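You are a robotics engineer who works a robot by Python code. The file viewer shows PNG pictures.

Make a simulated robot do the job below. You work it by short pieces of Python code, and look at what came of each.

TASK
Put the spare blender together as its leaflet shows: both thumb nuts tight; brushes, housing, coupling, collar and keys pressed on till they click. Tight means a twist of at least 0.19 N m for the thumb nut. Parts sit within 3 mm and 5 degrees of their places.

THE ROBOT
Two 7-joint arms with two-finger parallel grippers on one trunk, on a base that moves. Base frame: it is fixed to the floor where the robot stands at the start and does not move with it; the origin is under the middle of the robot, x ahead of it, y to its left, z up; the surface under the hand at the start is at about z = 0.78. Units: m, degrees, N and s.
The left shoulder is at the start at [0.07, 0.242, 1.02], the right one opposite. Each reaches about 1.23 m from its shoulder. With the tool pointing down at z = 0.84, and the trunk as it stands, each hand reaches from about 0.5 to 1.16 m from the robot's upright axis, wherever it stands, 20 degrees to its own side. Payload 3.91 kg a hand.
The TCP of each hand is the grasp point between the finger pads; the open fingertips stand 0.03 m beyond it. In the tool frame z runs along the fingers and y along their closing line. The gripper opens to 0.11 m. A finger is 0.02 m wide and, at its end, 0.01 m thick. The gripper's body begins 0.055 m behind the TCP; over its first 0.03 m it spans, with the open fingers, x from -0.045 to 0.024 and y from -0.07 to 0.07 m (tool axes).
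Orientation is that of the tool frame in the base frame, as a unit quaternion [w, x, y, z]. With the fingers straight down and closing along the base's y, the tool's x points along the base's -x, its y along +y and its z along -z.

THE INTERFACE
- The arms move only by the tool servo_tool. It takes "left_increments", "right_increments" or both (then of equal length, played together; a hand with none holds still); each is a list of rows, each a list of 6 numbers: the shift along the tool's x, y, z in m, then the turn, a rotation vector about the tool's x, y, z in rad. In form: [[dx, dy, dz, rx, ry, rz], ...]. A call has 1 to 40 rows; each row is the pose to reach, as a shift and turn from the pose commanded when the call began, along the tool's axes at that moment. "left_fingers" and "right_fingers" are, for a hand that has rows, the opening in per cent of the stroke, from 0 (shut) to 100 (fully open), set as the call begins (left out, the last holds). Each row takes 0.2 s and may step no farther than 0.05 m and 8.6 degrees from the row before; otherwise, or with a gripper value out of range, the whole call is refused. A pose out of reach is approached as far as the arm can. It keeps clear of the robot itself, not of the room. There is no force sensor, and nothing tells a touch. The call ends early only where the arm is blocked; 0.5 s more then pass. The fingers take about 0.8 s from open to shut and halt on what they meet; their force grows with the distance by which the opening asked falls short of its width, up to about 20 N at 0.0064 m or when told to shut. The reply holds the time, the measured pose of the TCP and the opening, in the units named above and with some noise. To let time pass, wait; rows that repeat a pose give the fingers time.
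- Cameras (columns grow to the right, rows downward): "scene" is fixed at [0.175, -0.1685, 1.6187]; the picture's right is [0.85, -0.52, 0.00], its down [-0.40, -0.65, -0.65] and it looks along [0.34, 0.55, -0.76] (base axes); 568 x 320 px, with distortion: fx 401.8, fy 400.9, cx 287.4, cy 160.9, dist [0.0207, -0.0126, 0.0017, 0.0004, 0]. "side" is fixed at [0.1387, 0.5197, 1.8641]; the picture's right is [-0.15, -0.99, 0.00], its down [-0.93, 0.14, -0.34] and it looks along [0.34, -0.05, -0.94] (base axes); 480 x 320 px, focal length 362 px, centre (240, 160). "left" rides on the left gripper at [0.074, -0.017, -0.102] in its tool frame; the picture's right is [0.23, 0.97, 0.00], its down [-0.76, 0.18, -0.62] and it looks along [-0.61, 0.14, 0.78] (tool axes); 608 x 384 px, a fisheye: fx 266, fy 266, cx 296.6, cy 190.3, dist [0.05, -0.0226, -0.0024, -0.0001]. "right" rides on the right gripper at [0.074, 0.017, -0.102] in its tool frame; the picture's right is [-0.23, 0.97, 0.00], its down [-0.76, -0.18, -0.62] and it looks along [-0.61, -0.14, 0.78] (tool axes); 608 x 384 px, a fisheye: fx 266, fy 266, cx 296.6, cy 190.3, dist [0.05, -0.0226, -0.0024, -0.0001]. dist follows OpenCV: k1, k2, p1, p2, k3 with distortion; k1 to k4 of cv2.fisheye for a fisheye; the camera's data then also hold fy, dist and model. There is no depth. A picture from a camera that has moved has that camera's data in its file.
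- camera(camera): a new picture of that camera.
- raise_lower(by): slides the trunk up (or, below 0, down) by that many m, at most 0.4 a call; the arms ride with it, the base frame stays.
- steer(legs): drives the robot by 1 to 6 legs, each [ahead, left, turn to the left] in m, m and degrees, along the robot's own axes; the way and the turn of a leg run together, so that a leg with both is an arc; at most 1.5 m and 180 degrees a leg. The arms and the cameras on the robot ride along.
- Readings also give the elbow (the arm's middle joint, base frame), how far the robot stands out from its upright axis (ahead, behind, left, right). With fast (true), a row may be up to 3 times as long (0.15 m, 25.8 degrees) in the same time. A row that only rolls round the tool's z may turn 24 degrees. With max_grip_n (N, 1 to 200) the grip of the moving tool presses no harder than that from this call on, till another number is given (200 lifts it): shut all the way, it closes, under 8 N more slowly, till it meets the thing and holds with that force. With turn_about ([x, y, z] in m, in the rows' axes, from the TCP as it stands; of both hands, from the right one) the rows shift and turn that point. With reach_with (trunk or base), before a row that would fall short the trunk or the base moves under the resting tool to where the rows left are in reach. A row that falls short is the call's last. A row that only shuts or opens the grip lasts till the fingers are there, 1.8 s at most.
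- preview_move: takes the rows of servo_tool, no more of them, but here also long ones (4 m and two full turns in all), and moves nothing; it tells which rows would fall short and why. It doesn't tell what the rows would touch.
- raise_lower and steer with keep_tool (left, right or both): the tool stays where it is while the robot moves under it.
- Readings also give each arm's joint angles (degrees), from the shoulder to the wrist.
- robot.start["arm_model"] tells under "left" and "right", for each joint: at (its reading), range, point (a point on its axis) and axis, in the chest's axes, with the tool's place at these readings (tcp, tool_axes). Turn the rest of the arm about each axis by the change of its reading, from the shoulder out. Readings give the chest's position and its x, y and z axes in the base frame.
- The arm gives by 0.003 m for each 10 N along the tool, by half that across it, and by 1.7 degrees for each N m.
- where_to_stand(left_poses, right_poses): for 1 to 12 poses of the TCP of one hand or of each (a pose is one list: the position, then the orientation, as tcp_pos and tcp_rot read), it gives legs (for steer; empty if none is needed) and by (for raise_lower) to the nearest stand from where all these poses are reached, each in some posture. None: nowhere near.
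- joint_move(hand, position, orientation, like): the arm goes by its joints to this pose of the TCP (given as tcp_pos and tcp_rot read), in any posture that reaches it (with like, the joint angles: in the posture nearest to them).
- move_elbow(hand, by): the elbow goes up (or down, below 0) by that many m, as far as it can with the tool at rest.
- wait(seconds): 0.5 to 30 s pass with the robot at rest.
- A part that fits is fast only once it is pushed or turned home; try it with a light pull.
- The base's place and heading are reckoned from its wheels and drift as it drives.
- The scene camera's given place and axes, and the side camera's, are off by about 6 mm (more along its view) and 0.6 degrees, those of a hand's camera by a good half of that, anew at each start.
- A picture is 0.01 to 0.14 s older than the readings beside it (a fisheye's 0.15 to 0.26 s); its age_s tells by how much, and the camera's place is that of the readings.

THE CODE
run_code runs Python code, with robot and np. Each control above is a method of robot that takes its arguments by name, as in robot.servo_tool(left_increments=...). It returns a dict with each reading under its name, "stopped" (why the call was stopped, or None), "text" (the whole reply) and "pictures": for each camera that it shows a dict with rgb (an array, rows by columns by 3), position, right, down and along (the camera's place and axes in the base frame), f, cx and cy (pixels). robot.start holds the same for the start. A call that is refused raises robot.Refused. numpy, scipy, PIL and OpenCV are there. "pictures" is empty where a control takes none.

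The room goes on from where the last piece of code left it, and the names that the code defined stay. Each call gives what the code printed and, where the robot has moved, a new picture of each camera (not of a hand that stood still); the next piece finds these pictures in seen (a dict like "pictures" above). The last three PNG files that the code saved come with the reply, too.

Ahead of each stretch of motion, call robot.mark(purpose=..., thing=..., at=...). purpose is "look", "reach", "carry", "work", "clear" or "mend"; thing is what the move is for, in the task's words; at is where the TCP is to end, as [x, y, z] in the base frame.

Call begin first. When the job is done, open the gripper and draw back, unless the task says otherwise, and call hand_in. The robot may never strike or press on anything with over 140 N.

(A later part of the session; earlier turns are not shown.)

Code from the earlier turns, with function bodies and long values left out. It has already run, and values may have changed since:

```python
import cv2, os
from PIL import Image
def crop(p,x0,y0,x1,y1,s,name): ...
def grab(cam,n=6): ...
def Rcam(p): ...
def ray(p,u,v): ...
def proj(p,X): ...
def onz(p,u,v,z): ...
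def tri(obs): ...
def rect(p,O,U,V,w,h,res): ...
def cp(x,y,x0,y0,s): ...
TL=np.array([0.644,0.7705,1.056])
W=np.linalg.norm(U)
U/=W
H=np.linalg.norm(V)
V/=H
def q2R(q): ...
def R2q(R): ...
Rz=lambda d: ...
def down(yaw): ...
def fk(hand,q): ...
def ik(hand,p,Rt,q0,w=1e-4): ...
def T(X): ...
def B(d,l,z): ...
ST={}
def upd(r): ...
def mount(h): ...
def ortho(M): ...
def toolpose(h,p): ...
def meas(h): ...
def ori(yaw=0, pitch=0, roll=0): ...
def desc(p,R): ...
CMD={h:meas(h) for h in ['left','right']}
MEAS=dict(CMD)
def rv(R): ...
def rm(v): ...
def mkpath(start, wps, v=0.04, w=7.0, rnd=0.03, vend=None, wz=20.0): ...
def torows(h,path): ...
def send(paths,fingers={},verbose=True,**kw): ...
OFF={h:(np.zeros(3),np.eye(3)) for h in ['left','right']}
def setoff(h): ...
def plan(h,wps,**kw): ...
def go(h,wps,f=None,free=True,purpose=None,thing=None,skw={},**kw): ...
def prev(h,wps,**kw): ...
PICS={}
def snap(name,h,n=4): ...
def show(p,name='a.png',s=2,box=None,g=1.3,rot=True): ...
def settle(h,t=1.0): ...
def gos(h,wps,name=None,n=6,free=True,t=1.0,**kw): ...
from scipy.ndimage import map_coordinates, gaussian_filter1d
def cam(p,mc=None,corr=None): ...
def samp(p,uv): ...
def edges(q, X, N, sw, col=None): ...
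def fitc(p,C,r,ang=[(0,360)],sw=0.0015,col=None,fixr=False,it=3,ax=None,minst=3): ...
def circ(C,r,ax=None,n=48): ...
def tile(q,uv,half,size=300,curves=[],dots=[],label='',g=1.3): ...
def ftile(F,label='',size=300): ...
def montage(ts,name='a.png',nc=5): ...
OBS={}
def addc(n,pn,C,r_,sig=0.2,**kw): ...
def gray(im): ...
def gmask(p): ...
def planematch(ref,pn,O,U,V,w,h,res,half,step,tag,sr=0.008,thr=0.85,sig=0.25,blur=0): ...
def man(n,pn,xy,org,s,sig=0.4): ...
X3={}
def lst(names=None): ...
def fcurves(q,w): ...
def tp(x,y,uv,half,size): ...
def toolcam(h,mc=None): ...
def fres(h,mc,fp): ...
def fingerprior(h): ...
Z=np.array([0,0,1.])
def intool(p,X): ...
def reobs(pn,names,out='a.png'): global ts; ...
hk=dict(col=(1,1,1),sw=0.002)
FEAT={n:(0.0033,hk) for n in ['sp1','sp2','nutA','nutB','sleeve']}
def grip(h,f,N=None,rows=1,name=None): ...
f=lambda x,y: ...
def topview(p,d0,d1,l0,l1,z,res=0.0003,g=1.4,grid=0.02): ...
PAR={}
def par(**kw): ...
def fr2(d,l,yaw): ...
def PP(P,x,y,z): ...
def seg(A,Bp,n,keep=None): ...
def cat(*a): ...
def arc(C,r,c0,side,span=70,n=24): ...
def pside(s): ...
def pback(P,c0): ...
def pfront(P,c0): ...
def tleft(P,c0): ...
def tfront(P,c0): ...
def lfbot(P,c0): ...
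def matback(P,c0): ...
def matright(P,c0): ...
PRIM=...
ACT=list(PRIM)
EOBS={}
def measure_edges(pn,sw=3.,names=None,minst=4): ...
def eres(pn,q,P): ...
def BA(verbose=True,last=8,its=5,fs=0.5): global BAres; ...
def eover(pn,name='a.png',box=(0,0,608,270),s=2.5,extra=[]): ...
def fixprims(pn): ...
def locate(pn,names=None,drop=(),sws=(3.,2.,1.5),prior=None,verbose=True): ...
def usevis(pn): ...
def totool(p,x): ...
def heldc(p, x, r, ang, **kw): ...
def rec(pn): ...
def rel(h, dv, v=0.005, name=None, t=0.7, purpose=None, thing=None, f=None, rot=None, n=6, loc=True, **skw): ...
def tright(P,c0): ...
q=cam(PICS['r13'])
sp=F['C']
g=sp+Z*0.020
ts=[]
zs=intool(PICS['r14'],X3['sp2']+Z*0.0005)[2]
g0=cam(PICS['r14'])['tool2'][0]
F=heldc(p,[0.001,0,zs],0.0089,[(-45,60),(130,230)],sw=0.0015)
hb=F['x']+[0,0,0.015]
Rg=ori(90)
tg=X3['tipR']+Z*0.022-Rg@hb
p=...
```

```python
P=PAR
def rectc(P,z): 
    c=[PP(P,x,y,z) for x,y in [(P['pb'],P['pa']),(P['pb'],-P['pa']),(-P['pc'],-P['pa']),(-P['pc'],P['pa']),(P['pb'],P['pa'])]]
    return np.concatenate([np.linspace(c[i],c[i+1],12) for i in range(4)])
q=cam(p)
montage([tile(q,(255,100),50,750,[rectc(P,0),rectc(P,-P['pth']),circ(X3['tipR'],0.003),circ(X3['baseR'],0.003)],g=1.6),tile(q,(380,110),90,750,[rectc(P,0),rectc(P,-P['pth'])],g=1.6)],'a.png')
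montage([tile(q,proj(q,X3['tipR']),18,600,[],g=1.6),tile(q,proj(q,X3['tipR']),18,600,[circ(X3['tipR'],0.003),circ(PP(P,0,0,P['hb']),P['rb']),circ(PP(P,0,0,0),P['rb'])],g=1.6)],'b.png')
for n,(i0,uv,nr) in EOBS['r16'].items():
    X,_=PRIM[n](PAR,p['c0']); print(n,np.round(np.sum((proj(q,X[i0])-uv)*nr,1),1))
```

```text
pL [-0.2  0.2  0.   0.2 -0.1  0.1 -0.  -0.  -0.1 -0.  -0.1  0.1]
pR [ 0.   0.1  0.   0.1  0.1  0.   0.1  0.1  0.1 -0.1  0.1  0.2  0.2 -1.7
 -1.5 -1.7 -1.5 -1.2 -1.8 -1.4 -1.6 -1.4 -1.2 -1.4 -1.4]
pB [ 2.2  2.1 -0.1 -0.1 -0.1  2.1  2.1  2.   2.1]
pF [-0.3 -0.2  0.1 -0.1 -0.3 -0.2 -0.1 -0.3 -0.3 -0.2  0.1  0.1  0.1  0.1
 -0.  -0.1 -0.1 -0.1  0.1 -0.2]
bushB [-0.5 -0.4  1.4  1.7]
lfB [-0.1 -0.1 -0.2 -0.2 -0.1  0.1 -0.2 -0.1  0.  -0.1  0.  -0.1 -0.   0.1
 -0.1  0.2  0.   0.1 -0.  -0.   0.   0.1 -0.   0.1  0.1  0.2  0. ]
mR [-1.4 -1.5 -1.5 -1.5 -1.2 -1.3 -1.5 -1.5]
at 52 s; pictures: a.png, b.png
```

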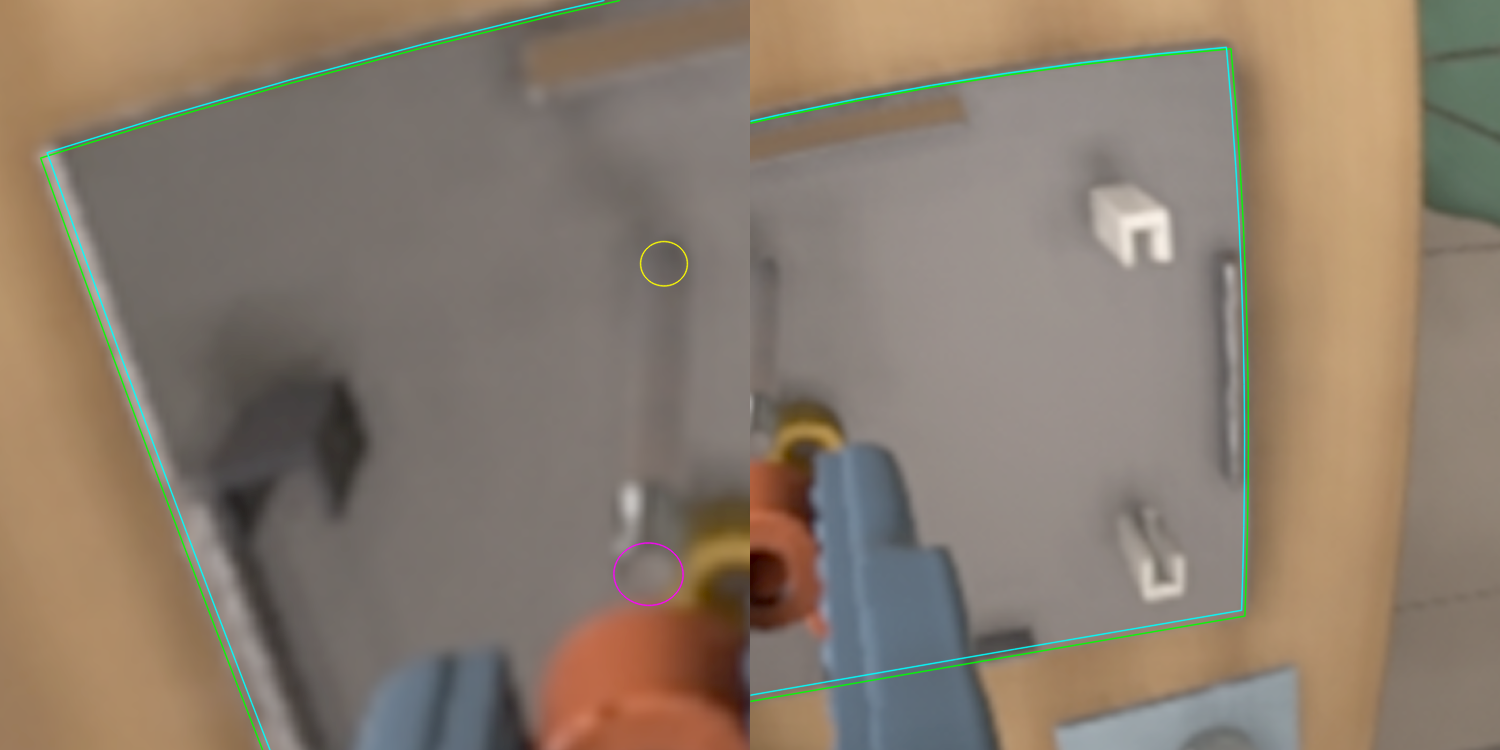

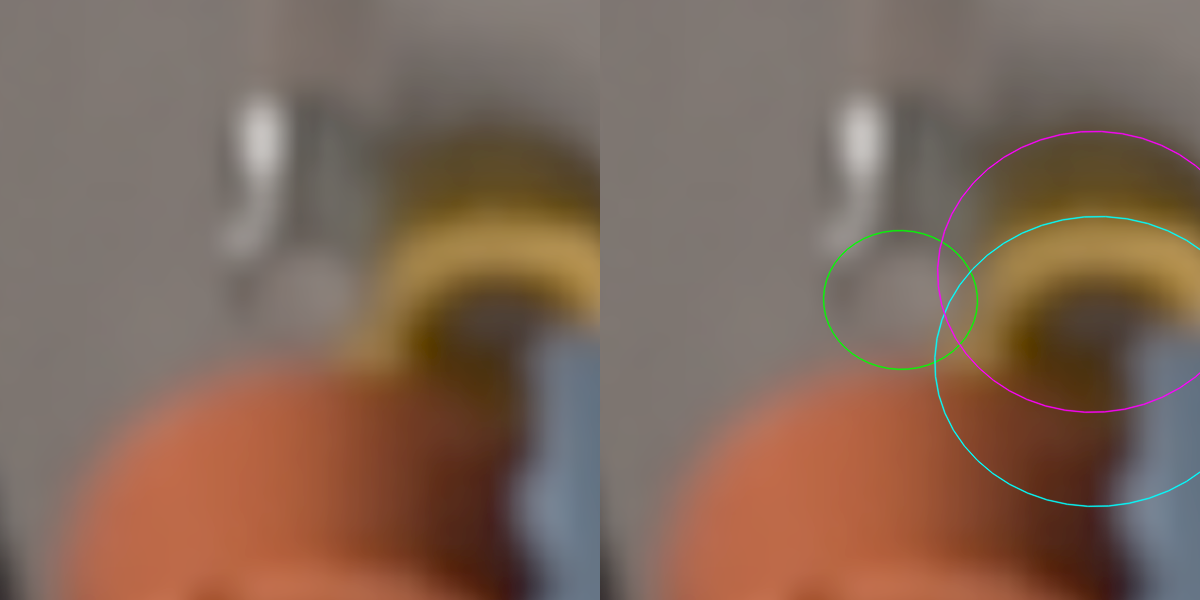

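```python
import inspect
CHROMA={'pL','pR','pB','pF','mB','mR'}
def measure_edges(pn,sw=3.,names=None,minst=4):
    p=PICS[pn]; q=cam(p); m=cv2.erode(gmask(p),np.ones((5,5),np.uint8)); c0=p.setdefault('c0',np.array(q['position'])); out={}
    if 'occ' in p: m=m*(p['occ']==0)
    for n in (names or p.setdefault('prims',list(ACT))):
        X,Tn=PRIM[n](PAR,c0); uv=proj(q,X); t=proj(q,X+Tn*1e-4)-uv; t/=np.linalg.norm(t,axis=1)[:,None]; nr=np.c_[-t[:,1],t[:,0]]
        Hh,Ww=m.shape; ok=(uv[:,0]>4)&(uv[:,0]<Ww-4)&(uv[:,1]>4)&(uv[:,1]<Hh-4)&(((X-q['position'])@q['along'])>0.02)
        ok[ok]=m[uv[ok,1].astype(int),uv[ok,0].astype(int)]>0
        if ok.sum()<4: continue
        i0=np.where(ok)[0]; s=np.arange(-sw-.5,sw+.51,0.25)
        v=np.mean([samp(q,uv[i0,None,:]+s[None,:,None]*nr[i0,None,:]+k*t[i0,None,:]) for k in(-1,0,1)],0)
        if n in CHROMA: v=(v[...,:1]-v[...,2:])/(v.sum(-1,keepdims=True)+10)*350
        g=np.linalg.norm(np.gradient(gaussian_filter1d(v,1.5,axis=1,mode='nearest'),axis=1),axis=-1)*4
        i=np.argmax(g[:,2:-2],1)+2; ar=np.arange(len(i0)); a,b,c=g[ar,i-1],g[ar,i],g[ar,i+1]
        dl=np.clip(0.5*(a-c)/np.minimum(a-2*b+c,-1e-9),-1,1); good=(i>2)&(i<len(s)-3)&(b>minst)
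        if good.sum()<4: continue
        o=(s[i]+dl*.25)[good]; i0=i0[good]
        out[n]=(i0,uv[i0]+o[:,None]*nr[i0],nr[i0])
    EOBS[pn]=out
def lfplane():
    X=np.array([X3[n] for n in X3 if n.startswith('LF') and n in OBS and len(OBS[n])>=3]); c=np.median(X,0)
    for k in range(3):
        u,s,vt=np.linalg.svd(X-X.mean(0)); n=vt[2]; d=(X-X.mean(0))@n; X=X[np.abs(d)<2.5*np.std(d)]
    n=n*np.sign(n[2]); c=X.mean(0); U_=np.cross(Z,n); U_/=np.linalg.norm(U_); V_=np.cross(U_,n); V_*=-np.sign(V_[2])
    O=TL+np.array([-0.005,0,-0.008])-0.03*U-0.03*V; O=O-n*((O-c)@n); print('plane rms',np.std(d),len(X),T(n),T(U_)); return O,U_,V_
LFP=lfplane()
def lfmatch(pn,refs=('r16','r1'),sr=0.004):
    for ref in refs:
        if ref!=pn: planematch(ref,pn,*LFP,W+.06,H+.06,0.0005,0.012,0.024,'LG',sr=0.006,thr=0.85,sig=0.35,blur=0.0005)
for pn in ['r0','r1','r2','r3','r7']: lfmatch(pn,('r16',))
EP=[pn for pn in PICS if pn in EOBS]
man('tipR','r16',(303,302),(0,0),1,0.4); OBS['tipR']['r16']=(tp(303,300,proj(cam(p),X3['tipR']),18,600),0.4)
for sw in(2.5,1.5):
    for pn in EP: measure_edges(pn,sw)
    BA(verbose=sw<2,last=20)
lst(['tipR','tipL','baseL','baseR','sp2']); LFP=lfplane()
print('tip in tool - bore',np.round((intool(p,X3['tipR'])-hb)*1e3,2))
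Image.fromarray(np.vstack([eover('r16',None),eover('r9',None)])).save('a.png')
```

```text
plane rms 0.00020440548441018208 75 [-0.86600486  0.00699226  0.4999867 ] [-0.0080739  -0.99996741  0.        ]
r16 r0 39 [-1.1  0.1]
r16 r1 13 [-1.1  0.1]
r16 r2 5 [-1. -0.]
r16 r3 0 
r16 r7 0 
left mm [ 1.36  3.26 -1.41] +- [1.81 1.85 2.19] deg [ 0.13  0.13 -0.14] +- [0.17 0.17 0.14]
right mm [-1.6   1.14 -0.44] +- [0.33 0.2  0.76] deg [ 0.09 -0.1  -0.51] +- [0.05 0.07 0.06]
  r0 341 med px 0.06 [-1.95  2.44  1.37] [-0.06  0.    0.09]
  r1 176 med px 0.02 [-1.02  0.85 -1.52] [ 0.06  0.06 -0.02]
  r2 222 med px 0.13 [ 1.33 -0.29 -0.45] [ 0.02 -0.02 -0.07]
  r3 210 med px 0.19 [ 0.09 -0.21  0.83] [ 0.03 -0.05 -0.09]
  r4 63 med px 0.10 [0.06 0.79 0.71] [ 0.09 -0.12  0.01]
  r5 31 med px 0.14 [-1.03 -0.14  0.29] [ 0.17 -0.11 -0.03]
  r7 189 med px 0.12 [-0.1 -0.5 -0.3] [-0.09  0.05  0.04]
  l1 235 med px 0.32 [-0.05  0.13  0.06] [-0.02  0.01  0.01]
  r8 168 med px 0.11 [ 0.66 -1.02  0.52] [-0.07  0.01 -0.01]
  r9 172 med px 0.10 [-0.35 -0.4  -0.89] [-0.12  0.07 -0.01]
  r10 172 med px 0.12 [ 0.33  0.71 -0.25] [-0.04  0.03  0.09]
  r11 136 med px 0.09 [-0.47  0.   -0.43] [-0.02  0.03  0.01]
  r13 38 med px 0.11 [ 0.73 -0.35 -0.12] [ 0.02  0.03 -0.05]
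  r14 24 med px 0.06 [ 0.11  0.13 -0.3 ] [-0.04 -0.04  0.01]
  r16 181 med px 0.04 [ 0.11  0.55 -0.06] [-0.03 -0.04  0.04]
pd=575.2(0.3) pl=378.7(0.3) pyaw=3.4(1.2) zp=791.1(0.8) pa=79.0(0.1) pb=75.8(0.2) pc=114.3(0.2) pth=2.9(0.7) ss=43.9(0.2) sh=96.8(0.4) rb=8.9(0.1) hb=17.0(0.3) cd=618.3(0.4) cl=551.7(0.4) czt=836.0(0.8) cro=52.2(0.2) zt=782.7(0.8) crb=53.4(0.2) crh=26.4(0.2) lfd=726.0(0.5) lfy=-6.6(1.9) lfz=785.7(1.0) td=448.0(0.3) tl=244.9(0.8) tyaw=-24.7(1.2) ztr=787.1(1.0) md=520.8(0.5) ml=493.1(0.5) myaw=102.3(3.3) tw=299.8(1.0)
tipR [0.5754 0.3348 0.888 ] {'r3': [-0.0, -0.2], 'r2': [0.1, -0.4], 'r7': [0.0, -0.5], 'r16': [0.1, 0.2]}
tipL [0.5751 0.4225 0.888 ] {'r3': [0.7, 0.1], 'r2': [0.2, -0.8]}
baseL [0.5751 0.4225 0.7911] {'r3': [-0.9, 0.0], 'r2': [0.4, 0.6], 'r7': [0.6, -0.7]}
baseR [0.5754 0.3348 0.7911] {'r3': [-0.6, 0.3], 'r2': [0.4, 0.2], 'r7': [0.8, -1.4]}
sp2 [0.4945 0.0148 0.8017] {'r3': [-0.2, 0.0], 'r4': [0.0, 0.6], 'r5': [0.0, -0.3]}
plane rms 0.00020633946267946732 74 [-0.86525859  0.00578601  0.50129243] [-0.00668689 -0.99997764  0.        ]
tip in tool - bore [ 1.24 -0.82 21.51]
at 52 s; pictures: a.png
```

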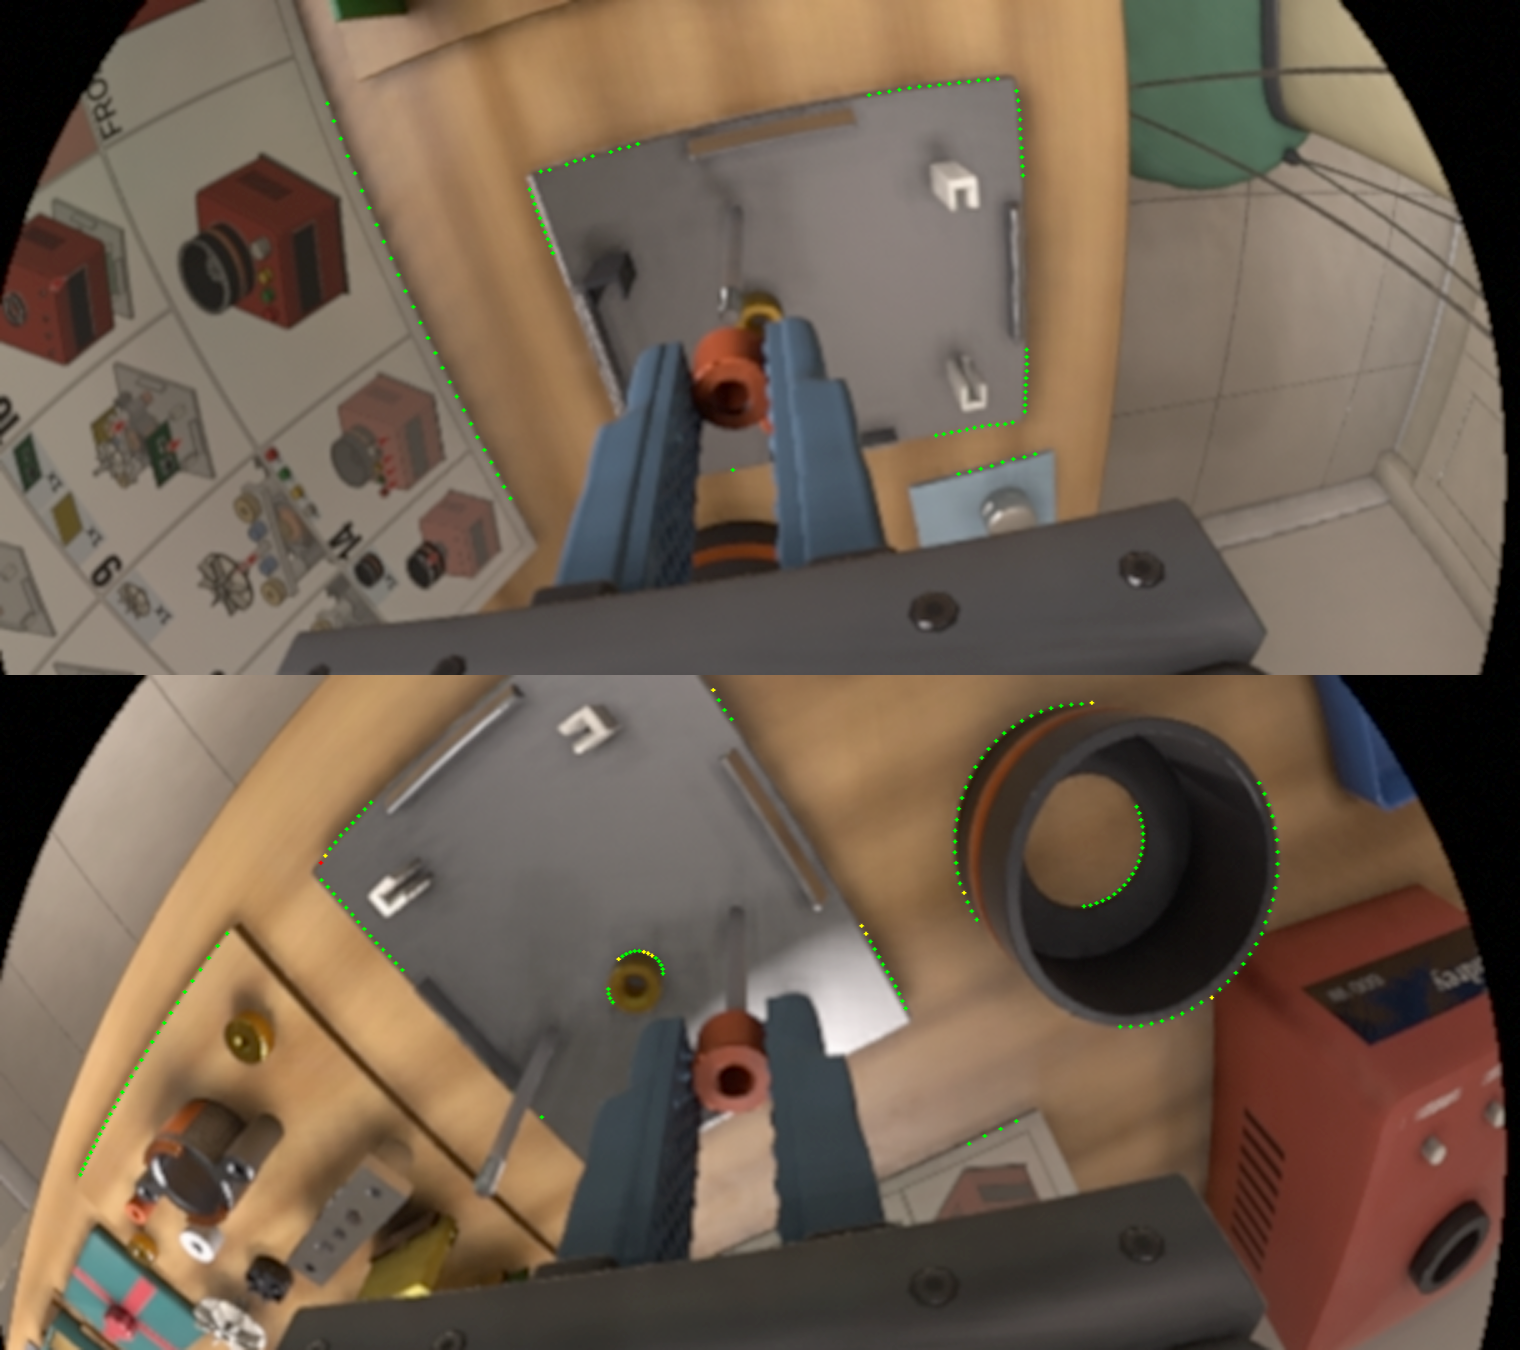

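```python
par(pe=(0.0015,0.002)); PAR['zp']+=0.0015; PAR['sh']-=0.0015; PAR['hb']=0.013; PAR['rb']=0.0097
def pside(s):
    def f(P,c0):
        z=-P['pe']-(P['pth'] if s*(T(c0)[1]-0.3785)>0.078 else 0); y=s*P['pa']
        return cat(seg(PP(P,-0.108,y,z),PP(P,-0.058,y,z),14),seg(PP(P,0.03,y,z),PP(P,0.07,y,z),12))
    return f
def pback(P,c0):
    z=-P['pe']-(P['pth'] if T(c0)[0]>0.65 else 0)
    return cat(seg(PP(P,P['pb'],-0.074,z),PP(P,P['pb'],-0.046,z),10),seg(PP(P,P['pb'],0.046,z),PP(P,P['pb'],0.074,z),10))
def pfront(P,c0):
    z=-P['pe']-(P['pth'] if T(c0)[0]<0.462 else 0)
    return cat(seg(PP(P,-P['pc'],-0.074,z),PP(P,-P['pc'],-0.04,z),10),seg(PP(P,-P['pc'],0.04,z),PP(P,-P['pc'],0.074,z),10))
PRIM.update(pL=pside(1),pR=pside(-1),pB=pback,pF=pfront)
for sw in(2,1.5):
    for pn in EP: measure_edges(pn,sw)
    BA(verbose=sw<2,last=1)
def lfobs(pn,ref='r16',sr=0.006,thr=0.8):
    # observe known leaflet points in a new picture
    O,U_,V_=LFP; a=cam(PICS[ref]); b=cam(PICS[pn]); res=0.0005; w=W+.06; h=H+.06
    def rg(q):
        im=gray(rect(q,O,U_,V_,w,h,res)); m=gmask(q)*(q.get('occ',0)==0); m=rect(dict(q,rgb=m.astype(np.uint8)),O,U_,V_,w,h,res)>250
        return im-cv2.GaussianBlur(im,(0,0),0.008/res),m
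    A,mA=rg(a); Bm,mB=rg(b); Hh=24; S=int(sr/res); k=0
    for n in [n for n in X3 if n.startswith('LG_'+ref) and ref in OBS[n]]:
        X=X3[n]; uva=OBS[n][ref][0]; d=ray(a,*uva); nn=np.cross(U_,V_); X0=a['position']+d*((O-a['position'])@nn)/(d@nn)
        x=int(round((X0-O)@U_/res-.5)); y=int(round((X0-O)@V_/res-.5))
        if min(x,y)<Hh+S or not mB[y-Hh-2:y+Hh+3,x-Hh-2:x+Hh+3].all(): continue
        c=cv2.matchTemplate(Bm[y-Hh-S:y+Hh+S+1,x-Hh-S:x+Hh+S+1],A[y-Hh:y+Hh+1,x-Hh:x+Hh+1],cv2.TM_CCOEFF_NORMED)
        if c.shape!=(2*S+1,2*S+1): continue
        j,i=np.unravel_index(c.argmax(),c.shape)
        if c.max()<thr or min(i,j)<1 or max(i,j)>2*S-1: continue
        dx=i-S+0.5*(c[j,i-1]-c[j,i+1])/(c[j,i-1]-2*c[j,i]+c[j,i+1]); dy=j-S+0.5*(c[j-1,i]-c[j+1,i])/(c[j-1,i]-2*c[j,i]+c[j+1,i])
        OBS[n][pn]=(proj(b,X0+U_*dx*res+V_*dy*res),0.35); k+=1
    return k
def loc(pn,**kw):
    lfobs(pn); r=locate(pn,**kw); rec(pn); return r
zs=intool(PICS['r14'],X3['sp2']+Z*0.0005)[2]
F=heldc(PICS['r16'],[0.0,0,zs],0.0089,[(-45,60),(130,230)],sw=0.0015); print(F['x'],F['r']); hb=F['x']+[0,0,0.015]; hb[1]*=0.5
usevis('r16')
tg=X3['tipR']+Z*0.0015-Rg@hb
p=gos('right',[(tg+Z*0.006,Rg,0.006),(tg,Rg,0.004)],'r17',purpose='carry',thing='spacer')
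loc('r17'); e=(intool(p,X3['tipR'])-hb); print('tip in tool - bore',np.round(e*1e3,2))
if np.hypot(*e[:2])<0.0009:
    de=T(cam(p)['tool2'][1]@np.r_[e[:2],0])
    p=rel('right',(de[0],de[1],-0.014),0.003,'r18',loc=False); loc('r18'); print('tip in tool - bore',np.round((intool(p,X3['tipR'])-hb)*1e3,2))
show(p,'a.png',6,(220,80,380,220))
```

```text
left mm [ 0.83  3.7  -2.24] +- [1.79 1.8  2.16] deg [ 0.14  0.22 -0.13] +- [0.16 0.17 0.14]
right mm [-1.68  1.08 -0.38] +- [0.33 0.2  0.76] deg [ 0.07 -0.07 -0.5 ] +- [0.05 0.07 0.06]
  r16 182 med px 0.05 [ 0.17  0.4  -0.07] [-0.05 -0.08  0.08]
pd=575.2(0.3) pl=378.6(0.3) pyaw=4.3(1.2) zp=793.7(0.9) pa=79.3(0.1) pb=76.3(0.2) pc=114.6(0.2) pth=0.9(0.7) ss=43.8(0.2) sh=94.3(0.4) rb=9.7(0.1) hb=12.4(0.5) cd=618.3(0.4) cl=551.8(0.4) czt=835.8(0.8) cro=52.4(0.2) zt=782.6(0.8) crb=53.4(0.2) crh=26.4(0.2) lfd=726.2(0.5) lfy=-6.1(1.9) lfz=785.4(1.0) td=448.0(0.3) tl=245.0(0.8) tyaw=-24.7(1.2) ztr=787.2(1.0) md=520.8(0.5) ml=492.7(0.5) myaw=102.3(3.3) tw=299.9(1.0) pe=3.7(0.3)
[ 8.45701859e-05 -5.87799145e-06  1.91528237e-02] 0.008998061023318838
right t 54.6 d 0.5770 l 0.3342 z 0.9245 yaw 90.10 pitch -0.20 roll 0.15 w 0.0173 | err mm [ 1.57 -0.66  0.8 ] deg [-0.2   0.15  0.1 ] off [-2.1  1.3  2. ] q [ 81  27 -91 112  81 -88  -6]
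r17 vision: d 0.5764 l 0.3343 z 0.9249 yaw 90.15 pitch -0.28 roll 0.13 corr [-0.58  0.19  0.46] [-0.07 -0.03  0.06] sd [0.16 0.16 0.13] med 0.09 n 164
   true-cmd [-2.69  1.52  2.47] [-0.37 -0.26  0.09] [81.1, 27.3, -90.7, 111.8, 80.6, -88.5, -6.5]
tip in tool - bore [-0.65  0.91  2.76]
at 55 s; pictures: scene, right, side, a.png
```

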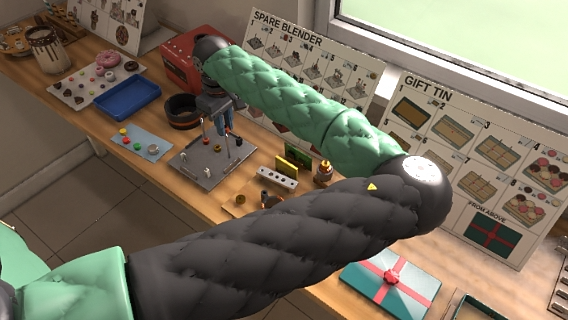

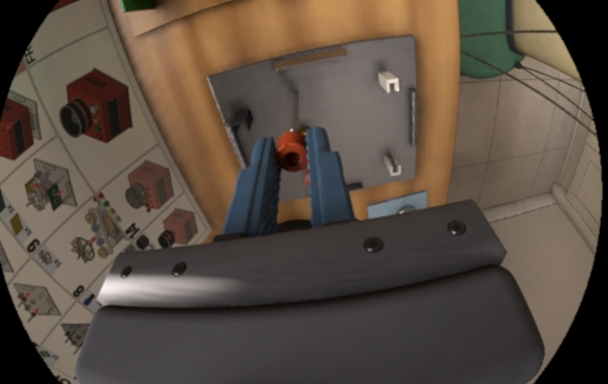

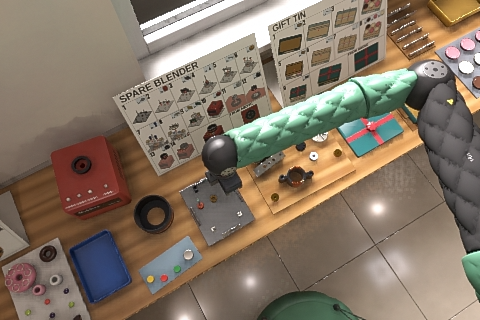

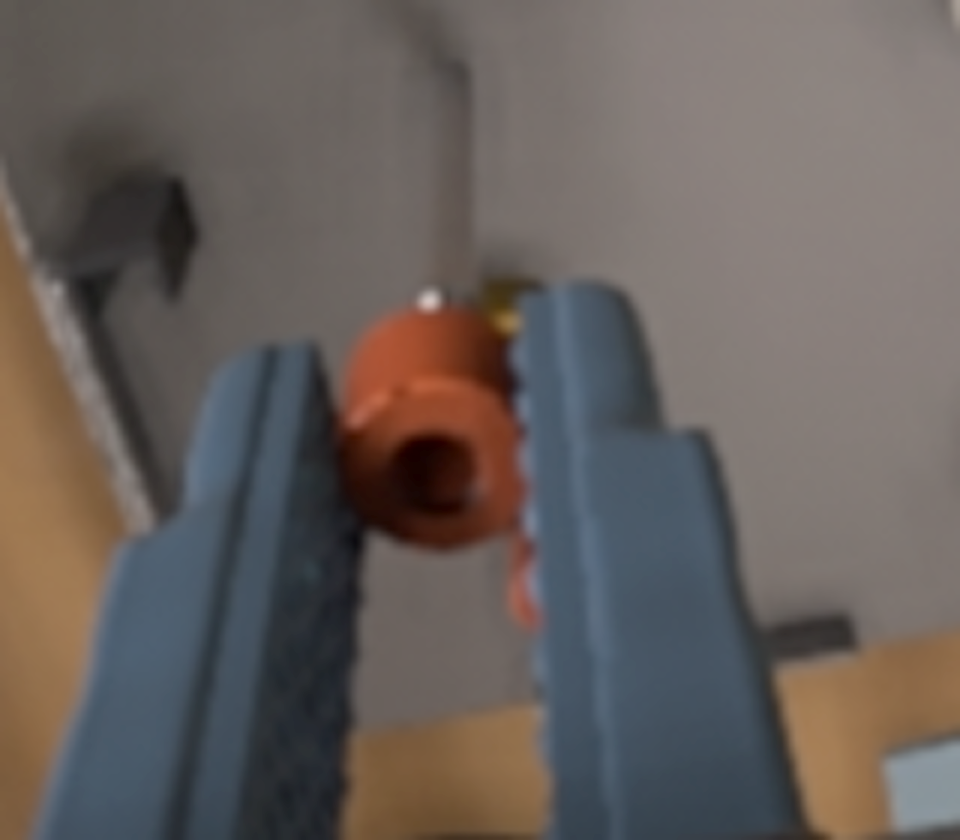

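```python
def relp(h,dvs,name=None,t=0.7,purpose=None,thing=None,f=None,n=6,doloc=True,**skw):
    # explicit rows: list of cumulative shifts (d,l,z) of the commanded pose
    p0,Rc=CMD[h]
    if purpose: robot.mark(purpose=purpose,thing=thing,at=[round(float(x),4) for x in MEAS[h][0]+B(*dvs[-1])])
    r=send({h:[(p0+B(*d),Rc) for d in dvs]},{h:f} if f is not None else {},verbose=False,**skw)
    settle(h,t); print(h,'t %.1f'%ST['time_s'],desc(*MEAS[h]),'w %.4f'%ST[h+'_grip_width'],'off',np.round(1e3*T(MEAS[h][0]-CMD[h][0]),1))
    if name:
        p=snap(name,h,n)
        if doloc: loc(name)
        return p
def thread(h,de,dz,v=0.003,z0=0.0012,**kw):
    zs=list(np.linspace(z0,dz,max(2,int(np.ceil((dz-z0)/v))+1)))
    return relp(h,[(de[0],de[1],-z0*0.6)]+[(de[0],de[1],-z) for z in zs],**kw)
de=T(cam(p)['tool2'][1]@np.r_[e[:2],0])
p=thread('right',de,0.015,name='r18',purpose='carry',thing='spacer'); print('tip in tool - bore',np.round((intool(p,X3['tipR'])-hb)*1e3,2))
show(p,'a.png',6,(220,80,380,220))
```

```text
right t 57.0 d 0.5750 l 0.3355 z 0.9090 yaw 90.10 pitch -0.33 roll 0.01 w 0.0173 off [-3.1  2.1  1.5]
r18 vision: d 0.5747 l 0.3354 z 0.9098 yaw 90.13 pitch -0.32 roll 0.09 corr [-0.37 -0.14  0.87] [0.01 0.08 0.03] sd [0.16 0.15 0.13] med 0.09 n 147
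   true-cmd [-3.49  1.92  2.37] [-0.41 -0.29  0.07] [80.2, 27.2, -91.8, 111.6, 79.3, -87.4, -6.5]
tip in tool - bore [  0.46  -0.76 -12.34]
at 57 s; pictures: scene, right, side, a.png
```

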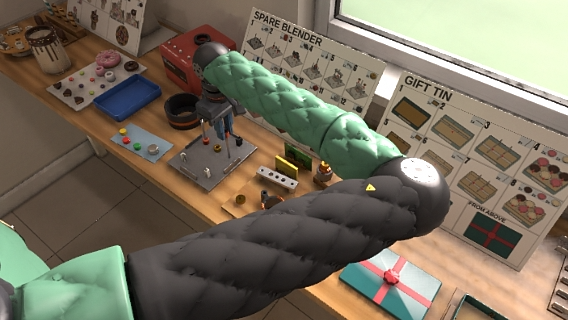

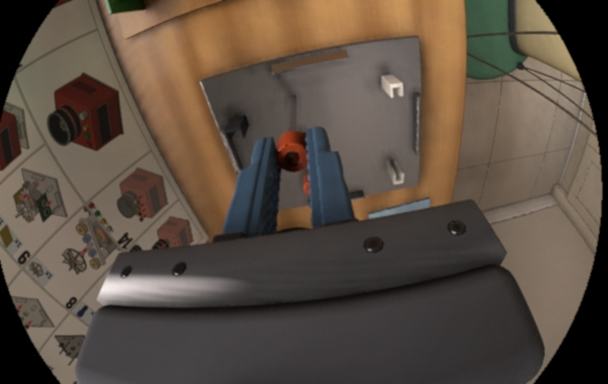

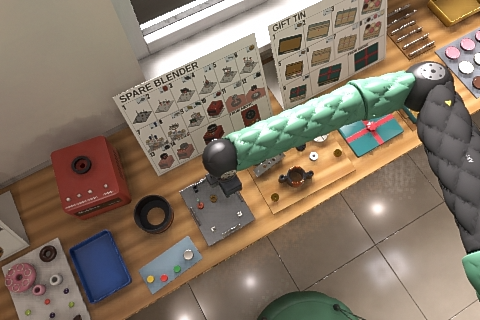

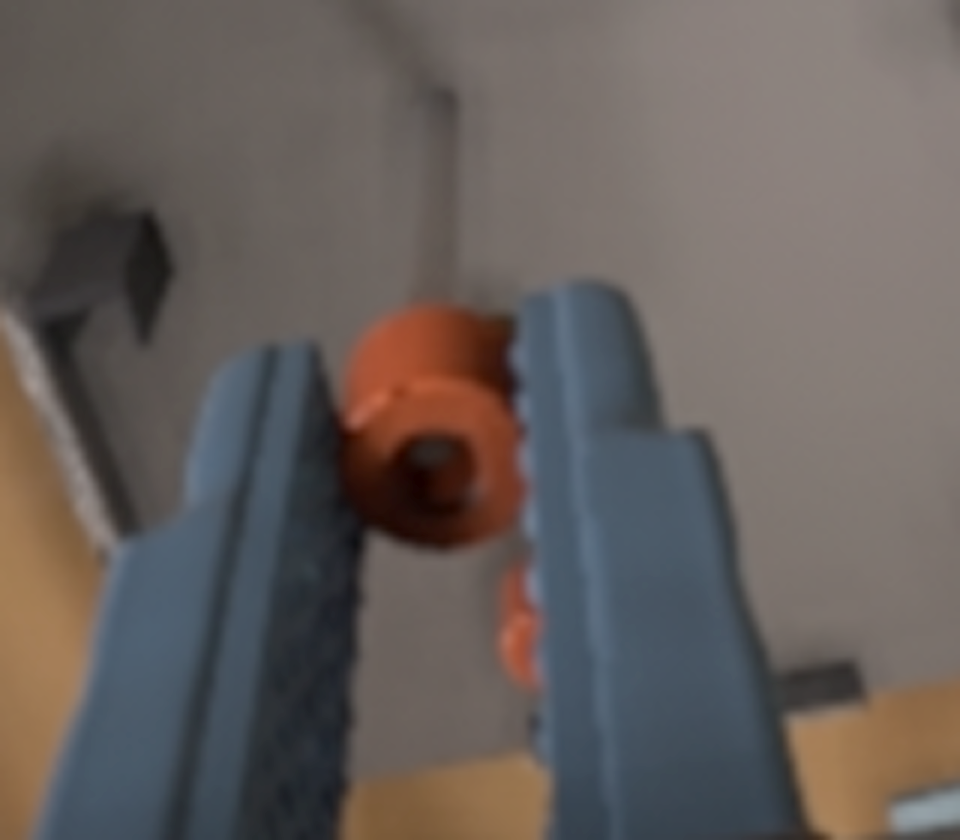

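```python
p=rel('right',(0.0004,-0.0003,-0.0728),0.009,'r19',purpose='carry',thing='spacer',loc=False); loc('r19')
print('stud in tool - bore',np.round((intool(p,X3['baseR'])-hb)*1e3,2),intool(p,X3['tipR']))
g0=cam(p)['tool2'][0]; usevis('r19'); OFFP=OFF['right']
robot.mark(purpose='clear',thing='spacer',at=[round(float(x),4) for x in g0+Z*0.09])
p=grip('right',30,name='r20'); t0=tile(cam(p),(293,160),50,500)
SC=(X3['earL']+X3['earR'])/2; dv=T(X3['earL']-X3['earR']); ys=np.degrees(np.arctan2(dv[1],dv[0])); print(T(SC),ys,np.linalg.norm(dv))
g=SC+Z*0.012
OFF['right']=(B(-0.002,0.0005,0.002),OFF['right'][1])
pa=plan('right',[(g0+B(0.001,-0.001,0.10),ori(90),0.03),(B(0.55,0.25,0.945),ori(82)),(g+Z*0.065,ori(ys)),(g+Z*0.035,ori(ys),0.012)])
robot.mark(purpose='reach',thing='field (stator)',at=[round(float(x),4) for x in g+Z*0.035])
r=send({'right':pa},{'right':66},verbose=False); settle('right'); p=snap('r21','right',6)
reobs('r21',['earL','earR','sleeve','nutA','nutB','brL','brR','brC','brbL','fan','bshL','bshR'],'b.png')
loc('r21'); montage([t0]); eover('r21','c.png');
```

```text
right t 60.0 d 0.5753 l 0.3352 z 0.8375 yaw 90.13 pitch -0.22 roll 0.18 w 0.0173 off [-3.2  2.   2.8]
r19 vision: d 0.5754 l 0.3354 z 0.8373 yaw 90.17 pitch -0.27 roll 0.11 corr [ 0.09  0.21 -0.18] [-0.05 -0.07  0.05] sd [0.13 0.1  0.09] med 0.13 n 80
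   true-cmd [-3.13  2.2   2.61] [-0.37 -0.28  0.11] [76.2, 26.6, -95.0, 109.1, 74.3, -83.7, -7.3]
stud in tool - bore [ 0.35 -0.04  9.41] [ 0.00088088  0.0001317  -0.05074332]
right t 61.3 w 0.0334 d 0.5758 l 0.3359 z 0.8364 yaw 90.15 pitch 0.10 roll 0.46
[0.5100468  0.12794618 0.82304406] 69.04541402957676 0.08797377277444492
earL r21 [0.5252 0.1689 0.8235] 8.56 0.15 76
earR r21 [0.4936 0.087  0.8226] 8.74 0.11 77
sleeve r21 [0.5402 0.0403 0.8025] 12.93 0.07 90
fan r21 [ 0.596  -0.0142  0.8179] 4.44 0.15 90
bshL r21 [0.6661 0.0137 0.8202] 6.44 0.19 90
bshR r21 [ 0.6665 -0.0297  0.8191] 6.47 0.22 90
r21 vision: d 0.5093 l 0.1287 z 0.8703 yaw 68.71 pitch 0.15 roll 0.14 corr [ 0.69 -0.25 -0.06] [ 0.02  0.02 -0.08] sd [0.12 0.14 0.2 ] med 0.19 n 25
   true-cmd [-2.71  1.27  2.24] [-0.18 -0.2  -0.22] [75.4, 51.4, -92.6, 126.0, 74.2, -83.8, 5.7]
at 65 s; pictures: scene, right, side, b.png, a.png, c.png
```

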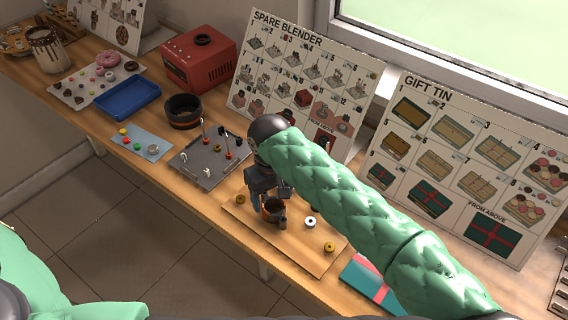

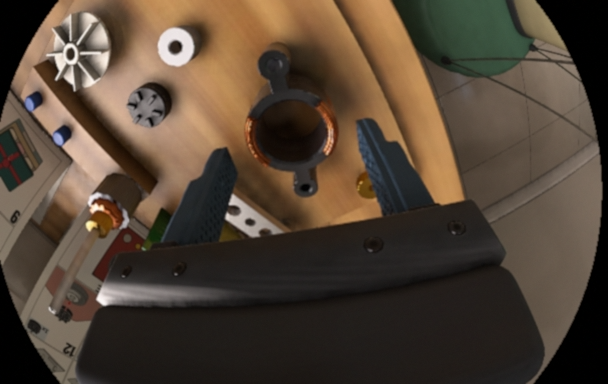

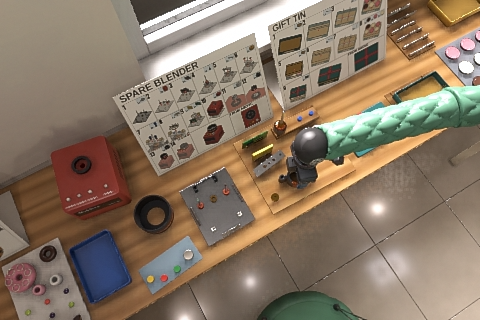

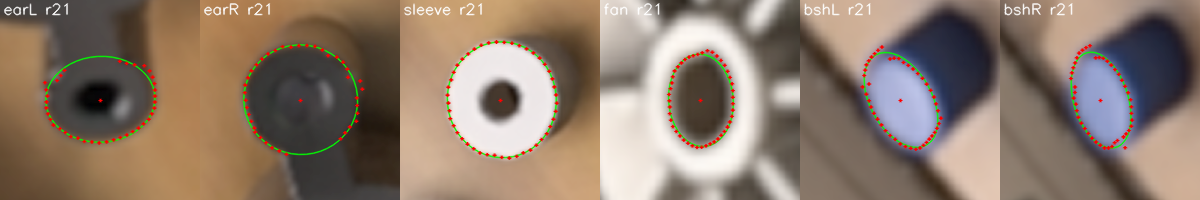

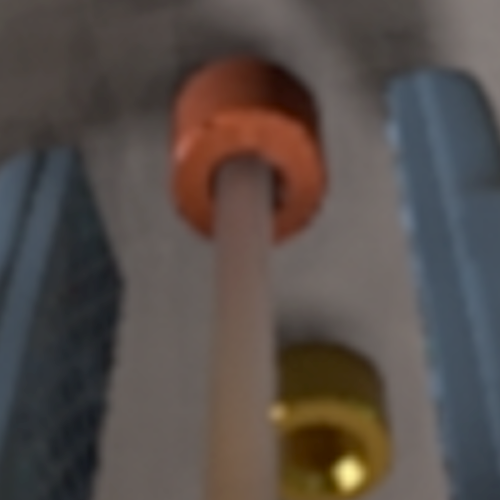

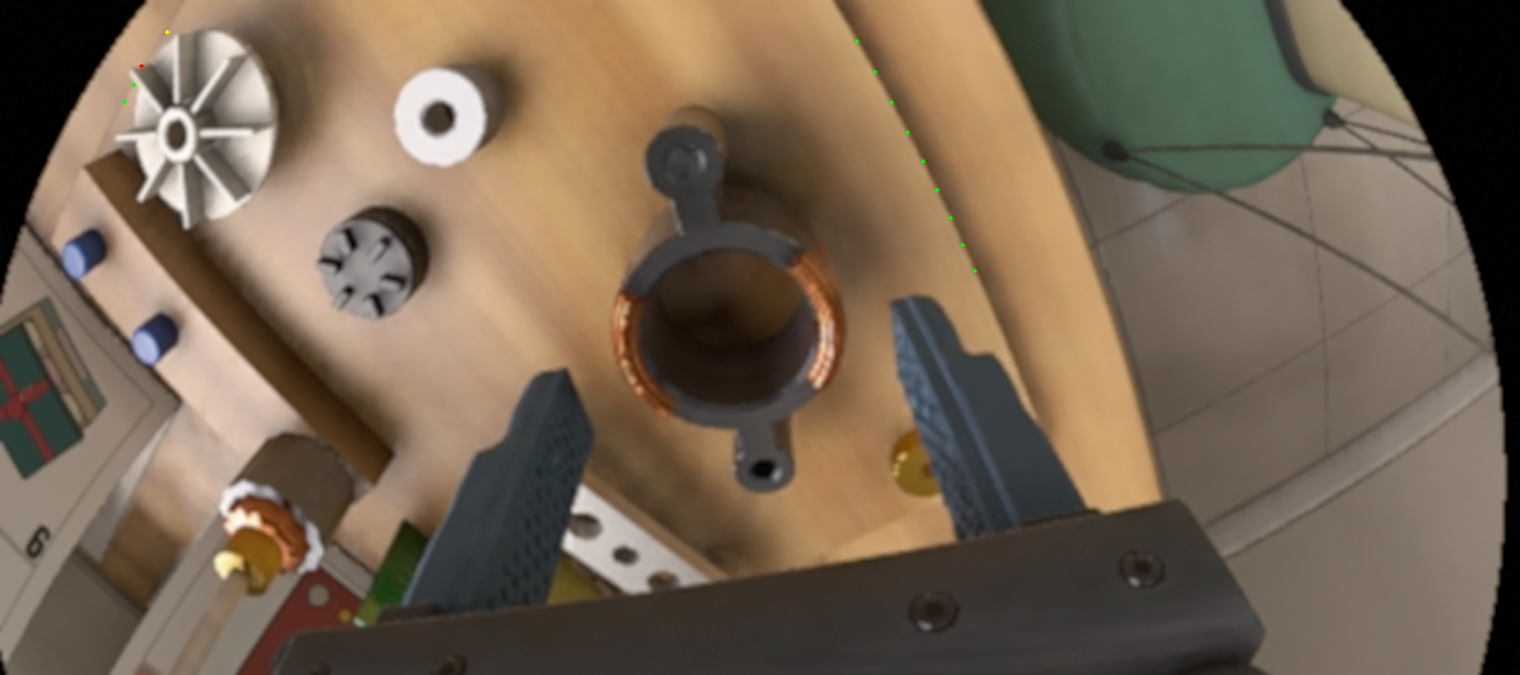

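```python
def cleanpics(keep):
    # drop redundant pictures from the joint fit
    for pn in list(EOBS):
        if pn not in keep:
            EOBS.pop(pn)
            for n in OBS: OBS[n].pop(pn,None)
KEEP=['r0','r1','r2','r3','r4','r5','r7','r9','r11','r13','r14','r16','r19','r21','l1']
cleanpics(KEEP); BA(last=3); lst(['earL','earR','sleeve','fan','bshL','bshR','tipL','tipR'])
SC=(X3['earL']+X3['earR'])/2; dv=T(X3['earL']-X3['earR']); ys=np.degrees(np.arctan2(dv[1],dv[0])); print(T(SC),ys,np.linalg.norm(dv))
usevis('r21'); g=SC+Z*0.015
p=gos('right',[(g,ori(ys),0.008)],'r22',purpose='reach',thing='field (stator)')
reobs('r22',['earR','sleeve','fan','bshL','bshR'],'b.png'); loc('r22')
print(intool(p,X3['earL']),intool(p,X3['earR']))
show(p,'a.png',5,(160,40,430,250))
```

```text
left mm [ 0.33  3.4  -2.17] +- [1.8  1.82 2.17] deg [ 0.13  0.21 -0.1 ] +- [0.16 0.17 0.14]
right mm [-1.73  1.11 -0.35] +- [0.28 0.2  0.74] deg [ 0.07 -0.06 -0.46] +- [0.05 0.06 0.06]
  r16 182 med px 0.06 [0.2  0.33 0.  ] [-0.04 -0.06  0.07]
  r19 80 med px 0.05 [ 0.13  0.17 -0.08] [-0.03 -0.03  0.05]
  r21 25 med px 0.09 [ 0.56 -0.31 -0.13] [ 0.04  0.02 -0.02]
pd=575.3(0.3) pl=378.5(0.3) pyaw=4.0(1.3) zp=793.7(0.8) pa=79.3(0.1) pb=76.2(0.2) pc=114.5(0.2) pth=0.9(0.7) ss=43.8(0.2) sh=94.4(0.4) rb=9.7(0.1) hb=12.5(0.5) cd=618.4(0.4) cl=551.6(0.4) czt=836.0(0.8) cro=52.4(0.3) zt=782.8(0.8) crb=53.3(0.2) crh=26.4(0.2) lfd=726.4(0.5) lfy=-7.6(1.8) lfz=785.1(0.9) td=448.0(0.3) tl=244.8(0.7) tyaw=-25.3(1.2) ztr=787.0(0.9) md=521.0(0.5) ml=492.6(0.5) myaw=101.7(3.2) tw=299.6(0.8) pe=3.4(0.4)
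earL [0.5259 0.1688 0.8231] {'r2': [0.2, 0.6], 'r3': [-0.4, 0.4], 'r4': [-0.1, -0.2], 'r5': [-0.0, -0.0], 'r21': [0.1, 0.1]}
earR [0.4942 0.0867 0.8225] {'r2': [-0.0, -0.1], 'r3': [-0.2, 0.0], 'r4': [0.2, -0.0], 'r5': [-0.1, -0.1], 'r21': [-0.1, -0.0]}
sleeve [0.5405 0.04   0.8028] {'r2': [-0.1, 0.2], 'r3': [0.1, -0.0], 'r14': [0.1, -0.0], 'r21': [0.0, -0.0]}
fan [ 0.5962 -0.0144  0.8179] {'r13': [-0.1, -0.0], 'r3': [0.1, 0.3], 'r2': [-0.4, 0.1], 'r14': [0.1, 0.1], 'r21': [-0.0, -0.1]}
bshL [0.6664 0.0133 0.82  ] {'r13': [-0.1, -0.1], 'r2': [-0.9, 0.8], 'r14': [0.0, 0.1], 'r21': [0.0, -0.0]}
bshR [ 0.6654 -0.0293  0.82  ] {'r13': [0.1, 0.1], 'r2': [-0.8, 0.9], 'r14': [-0.2, -0.1], 'r21': [0.1, 0.0]}
tipL [0.5751 0.4223 0.8881] {'r3': [0.7, -0.1], 'r2': [0.1, -0.8]}
tipR [0.5755 0.3347 0.8881] {'r3': [-0.1, -0.2], 'r2': [0.0, -0.3], 'r7': [-0.1, -0.3], 'r16': [0.2, 0.4]}
[0.51004255 0.12778035 0.82283174] 68.87926613335087 0.08800017346565739
right t 67.9 d 0.5098 l 0.1276 z 0.8380 yaw 68.83 pitch 0.18 roll 0.13 w 0.0721 | err mm [-0.28 -0.22  0.16] deg [ 0.21  0.05 -0.05] off [-3.1  1.   2.3] q [ 74  51 -94 125  72 -82   5]
earR r22 [0.4938 0.0878 0.8225] 8.92 0.11 75
sleeve r22 [0.5404 0.0409 0.8028] 12.78 0.07 90
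fan r22 [ 0.5965 -0.0138  0.8179] 4.59 0.16 90
bshL r22 [0.6667 0.0145 0.82  ] 6.22 0.18 90
r22 vision: d 0.5101 l 0.1266 z 0.8377 yaw 68.80 pitch 0.21 roll 0.18 corr [ 0.35 -1.   -0.28] [ 0.04  0.04 -0.03] sd [0.09 0.1  0.21] med 0.13 n 17
   true-cmd [-2.76 -0.01  2.06] [ 0.09 -0.11 -0.24] [74.0, 51.1, -94.5, 124.7, 71.7, -81.6, 5.3]
[-0.04505897  0.00053188  0.01474204] [0.04294058 0.00040514 0.01504618]
at 68 s; pictures: scene, right, side, b.png, a.png
```

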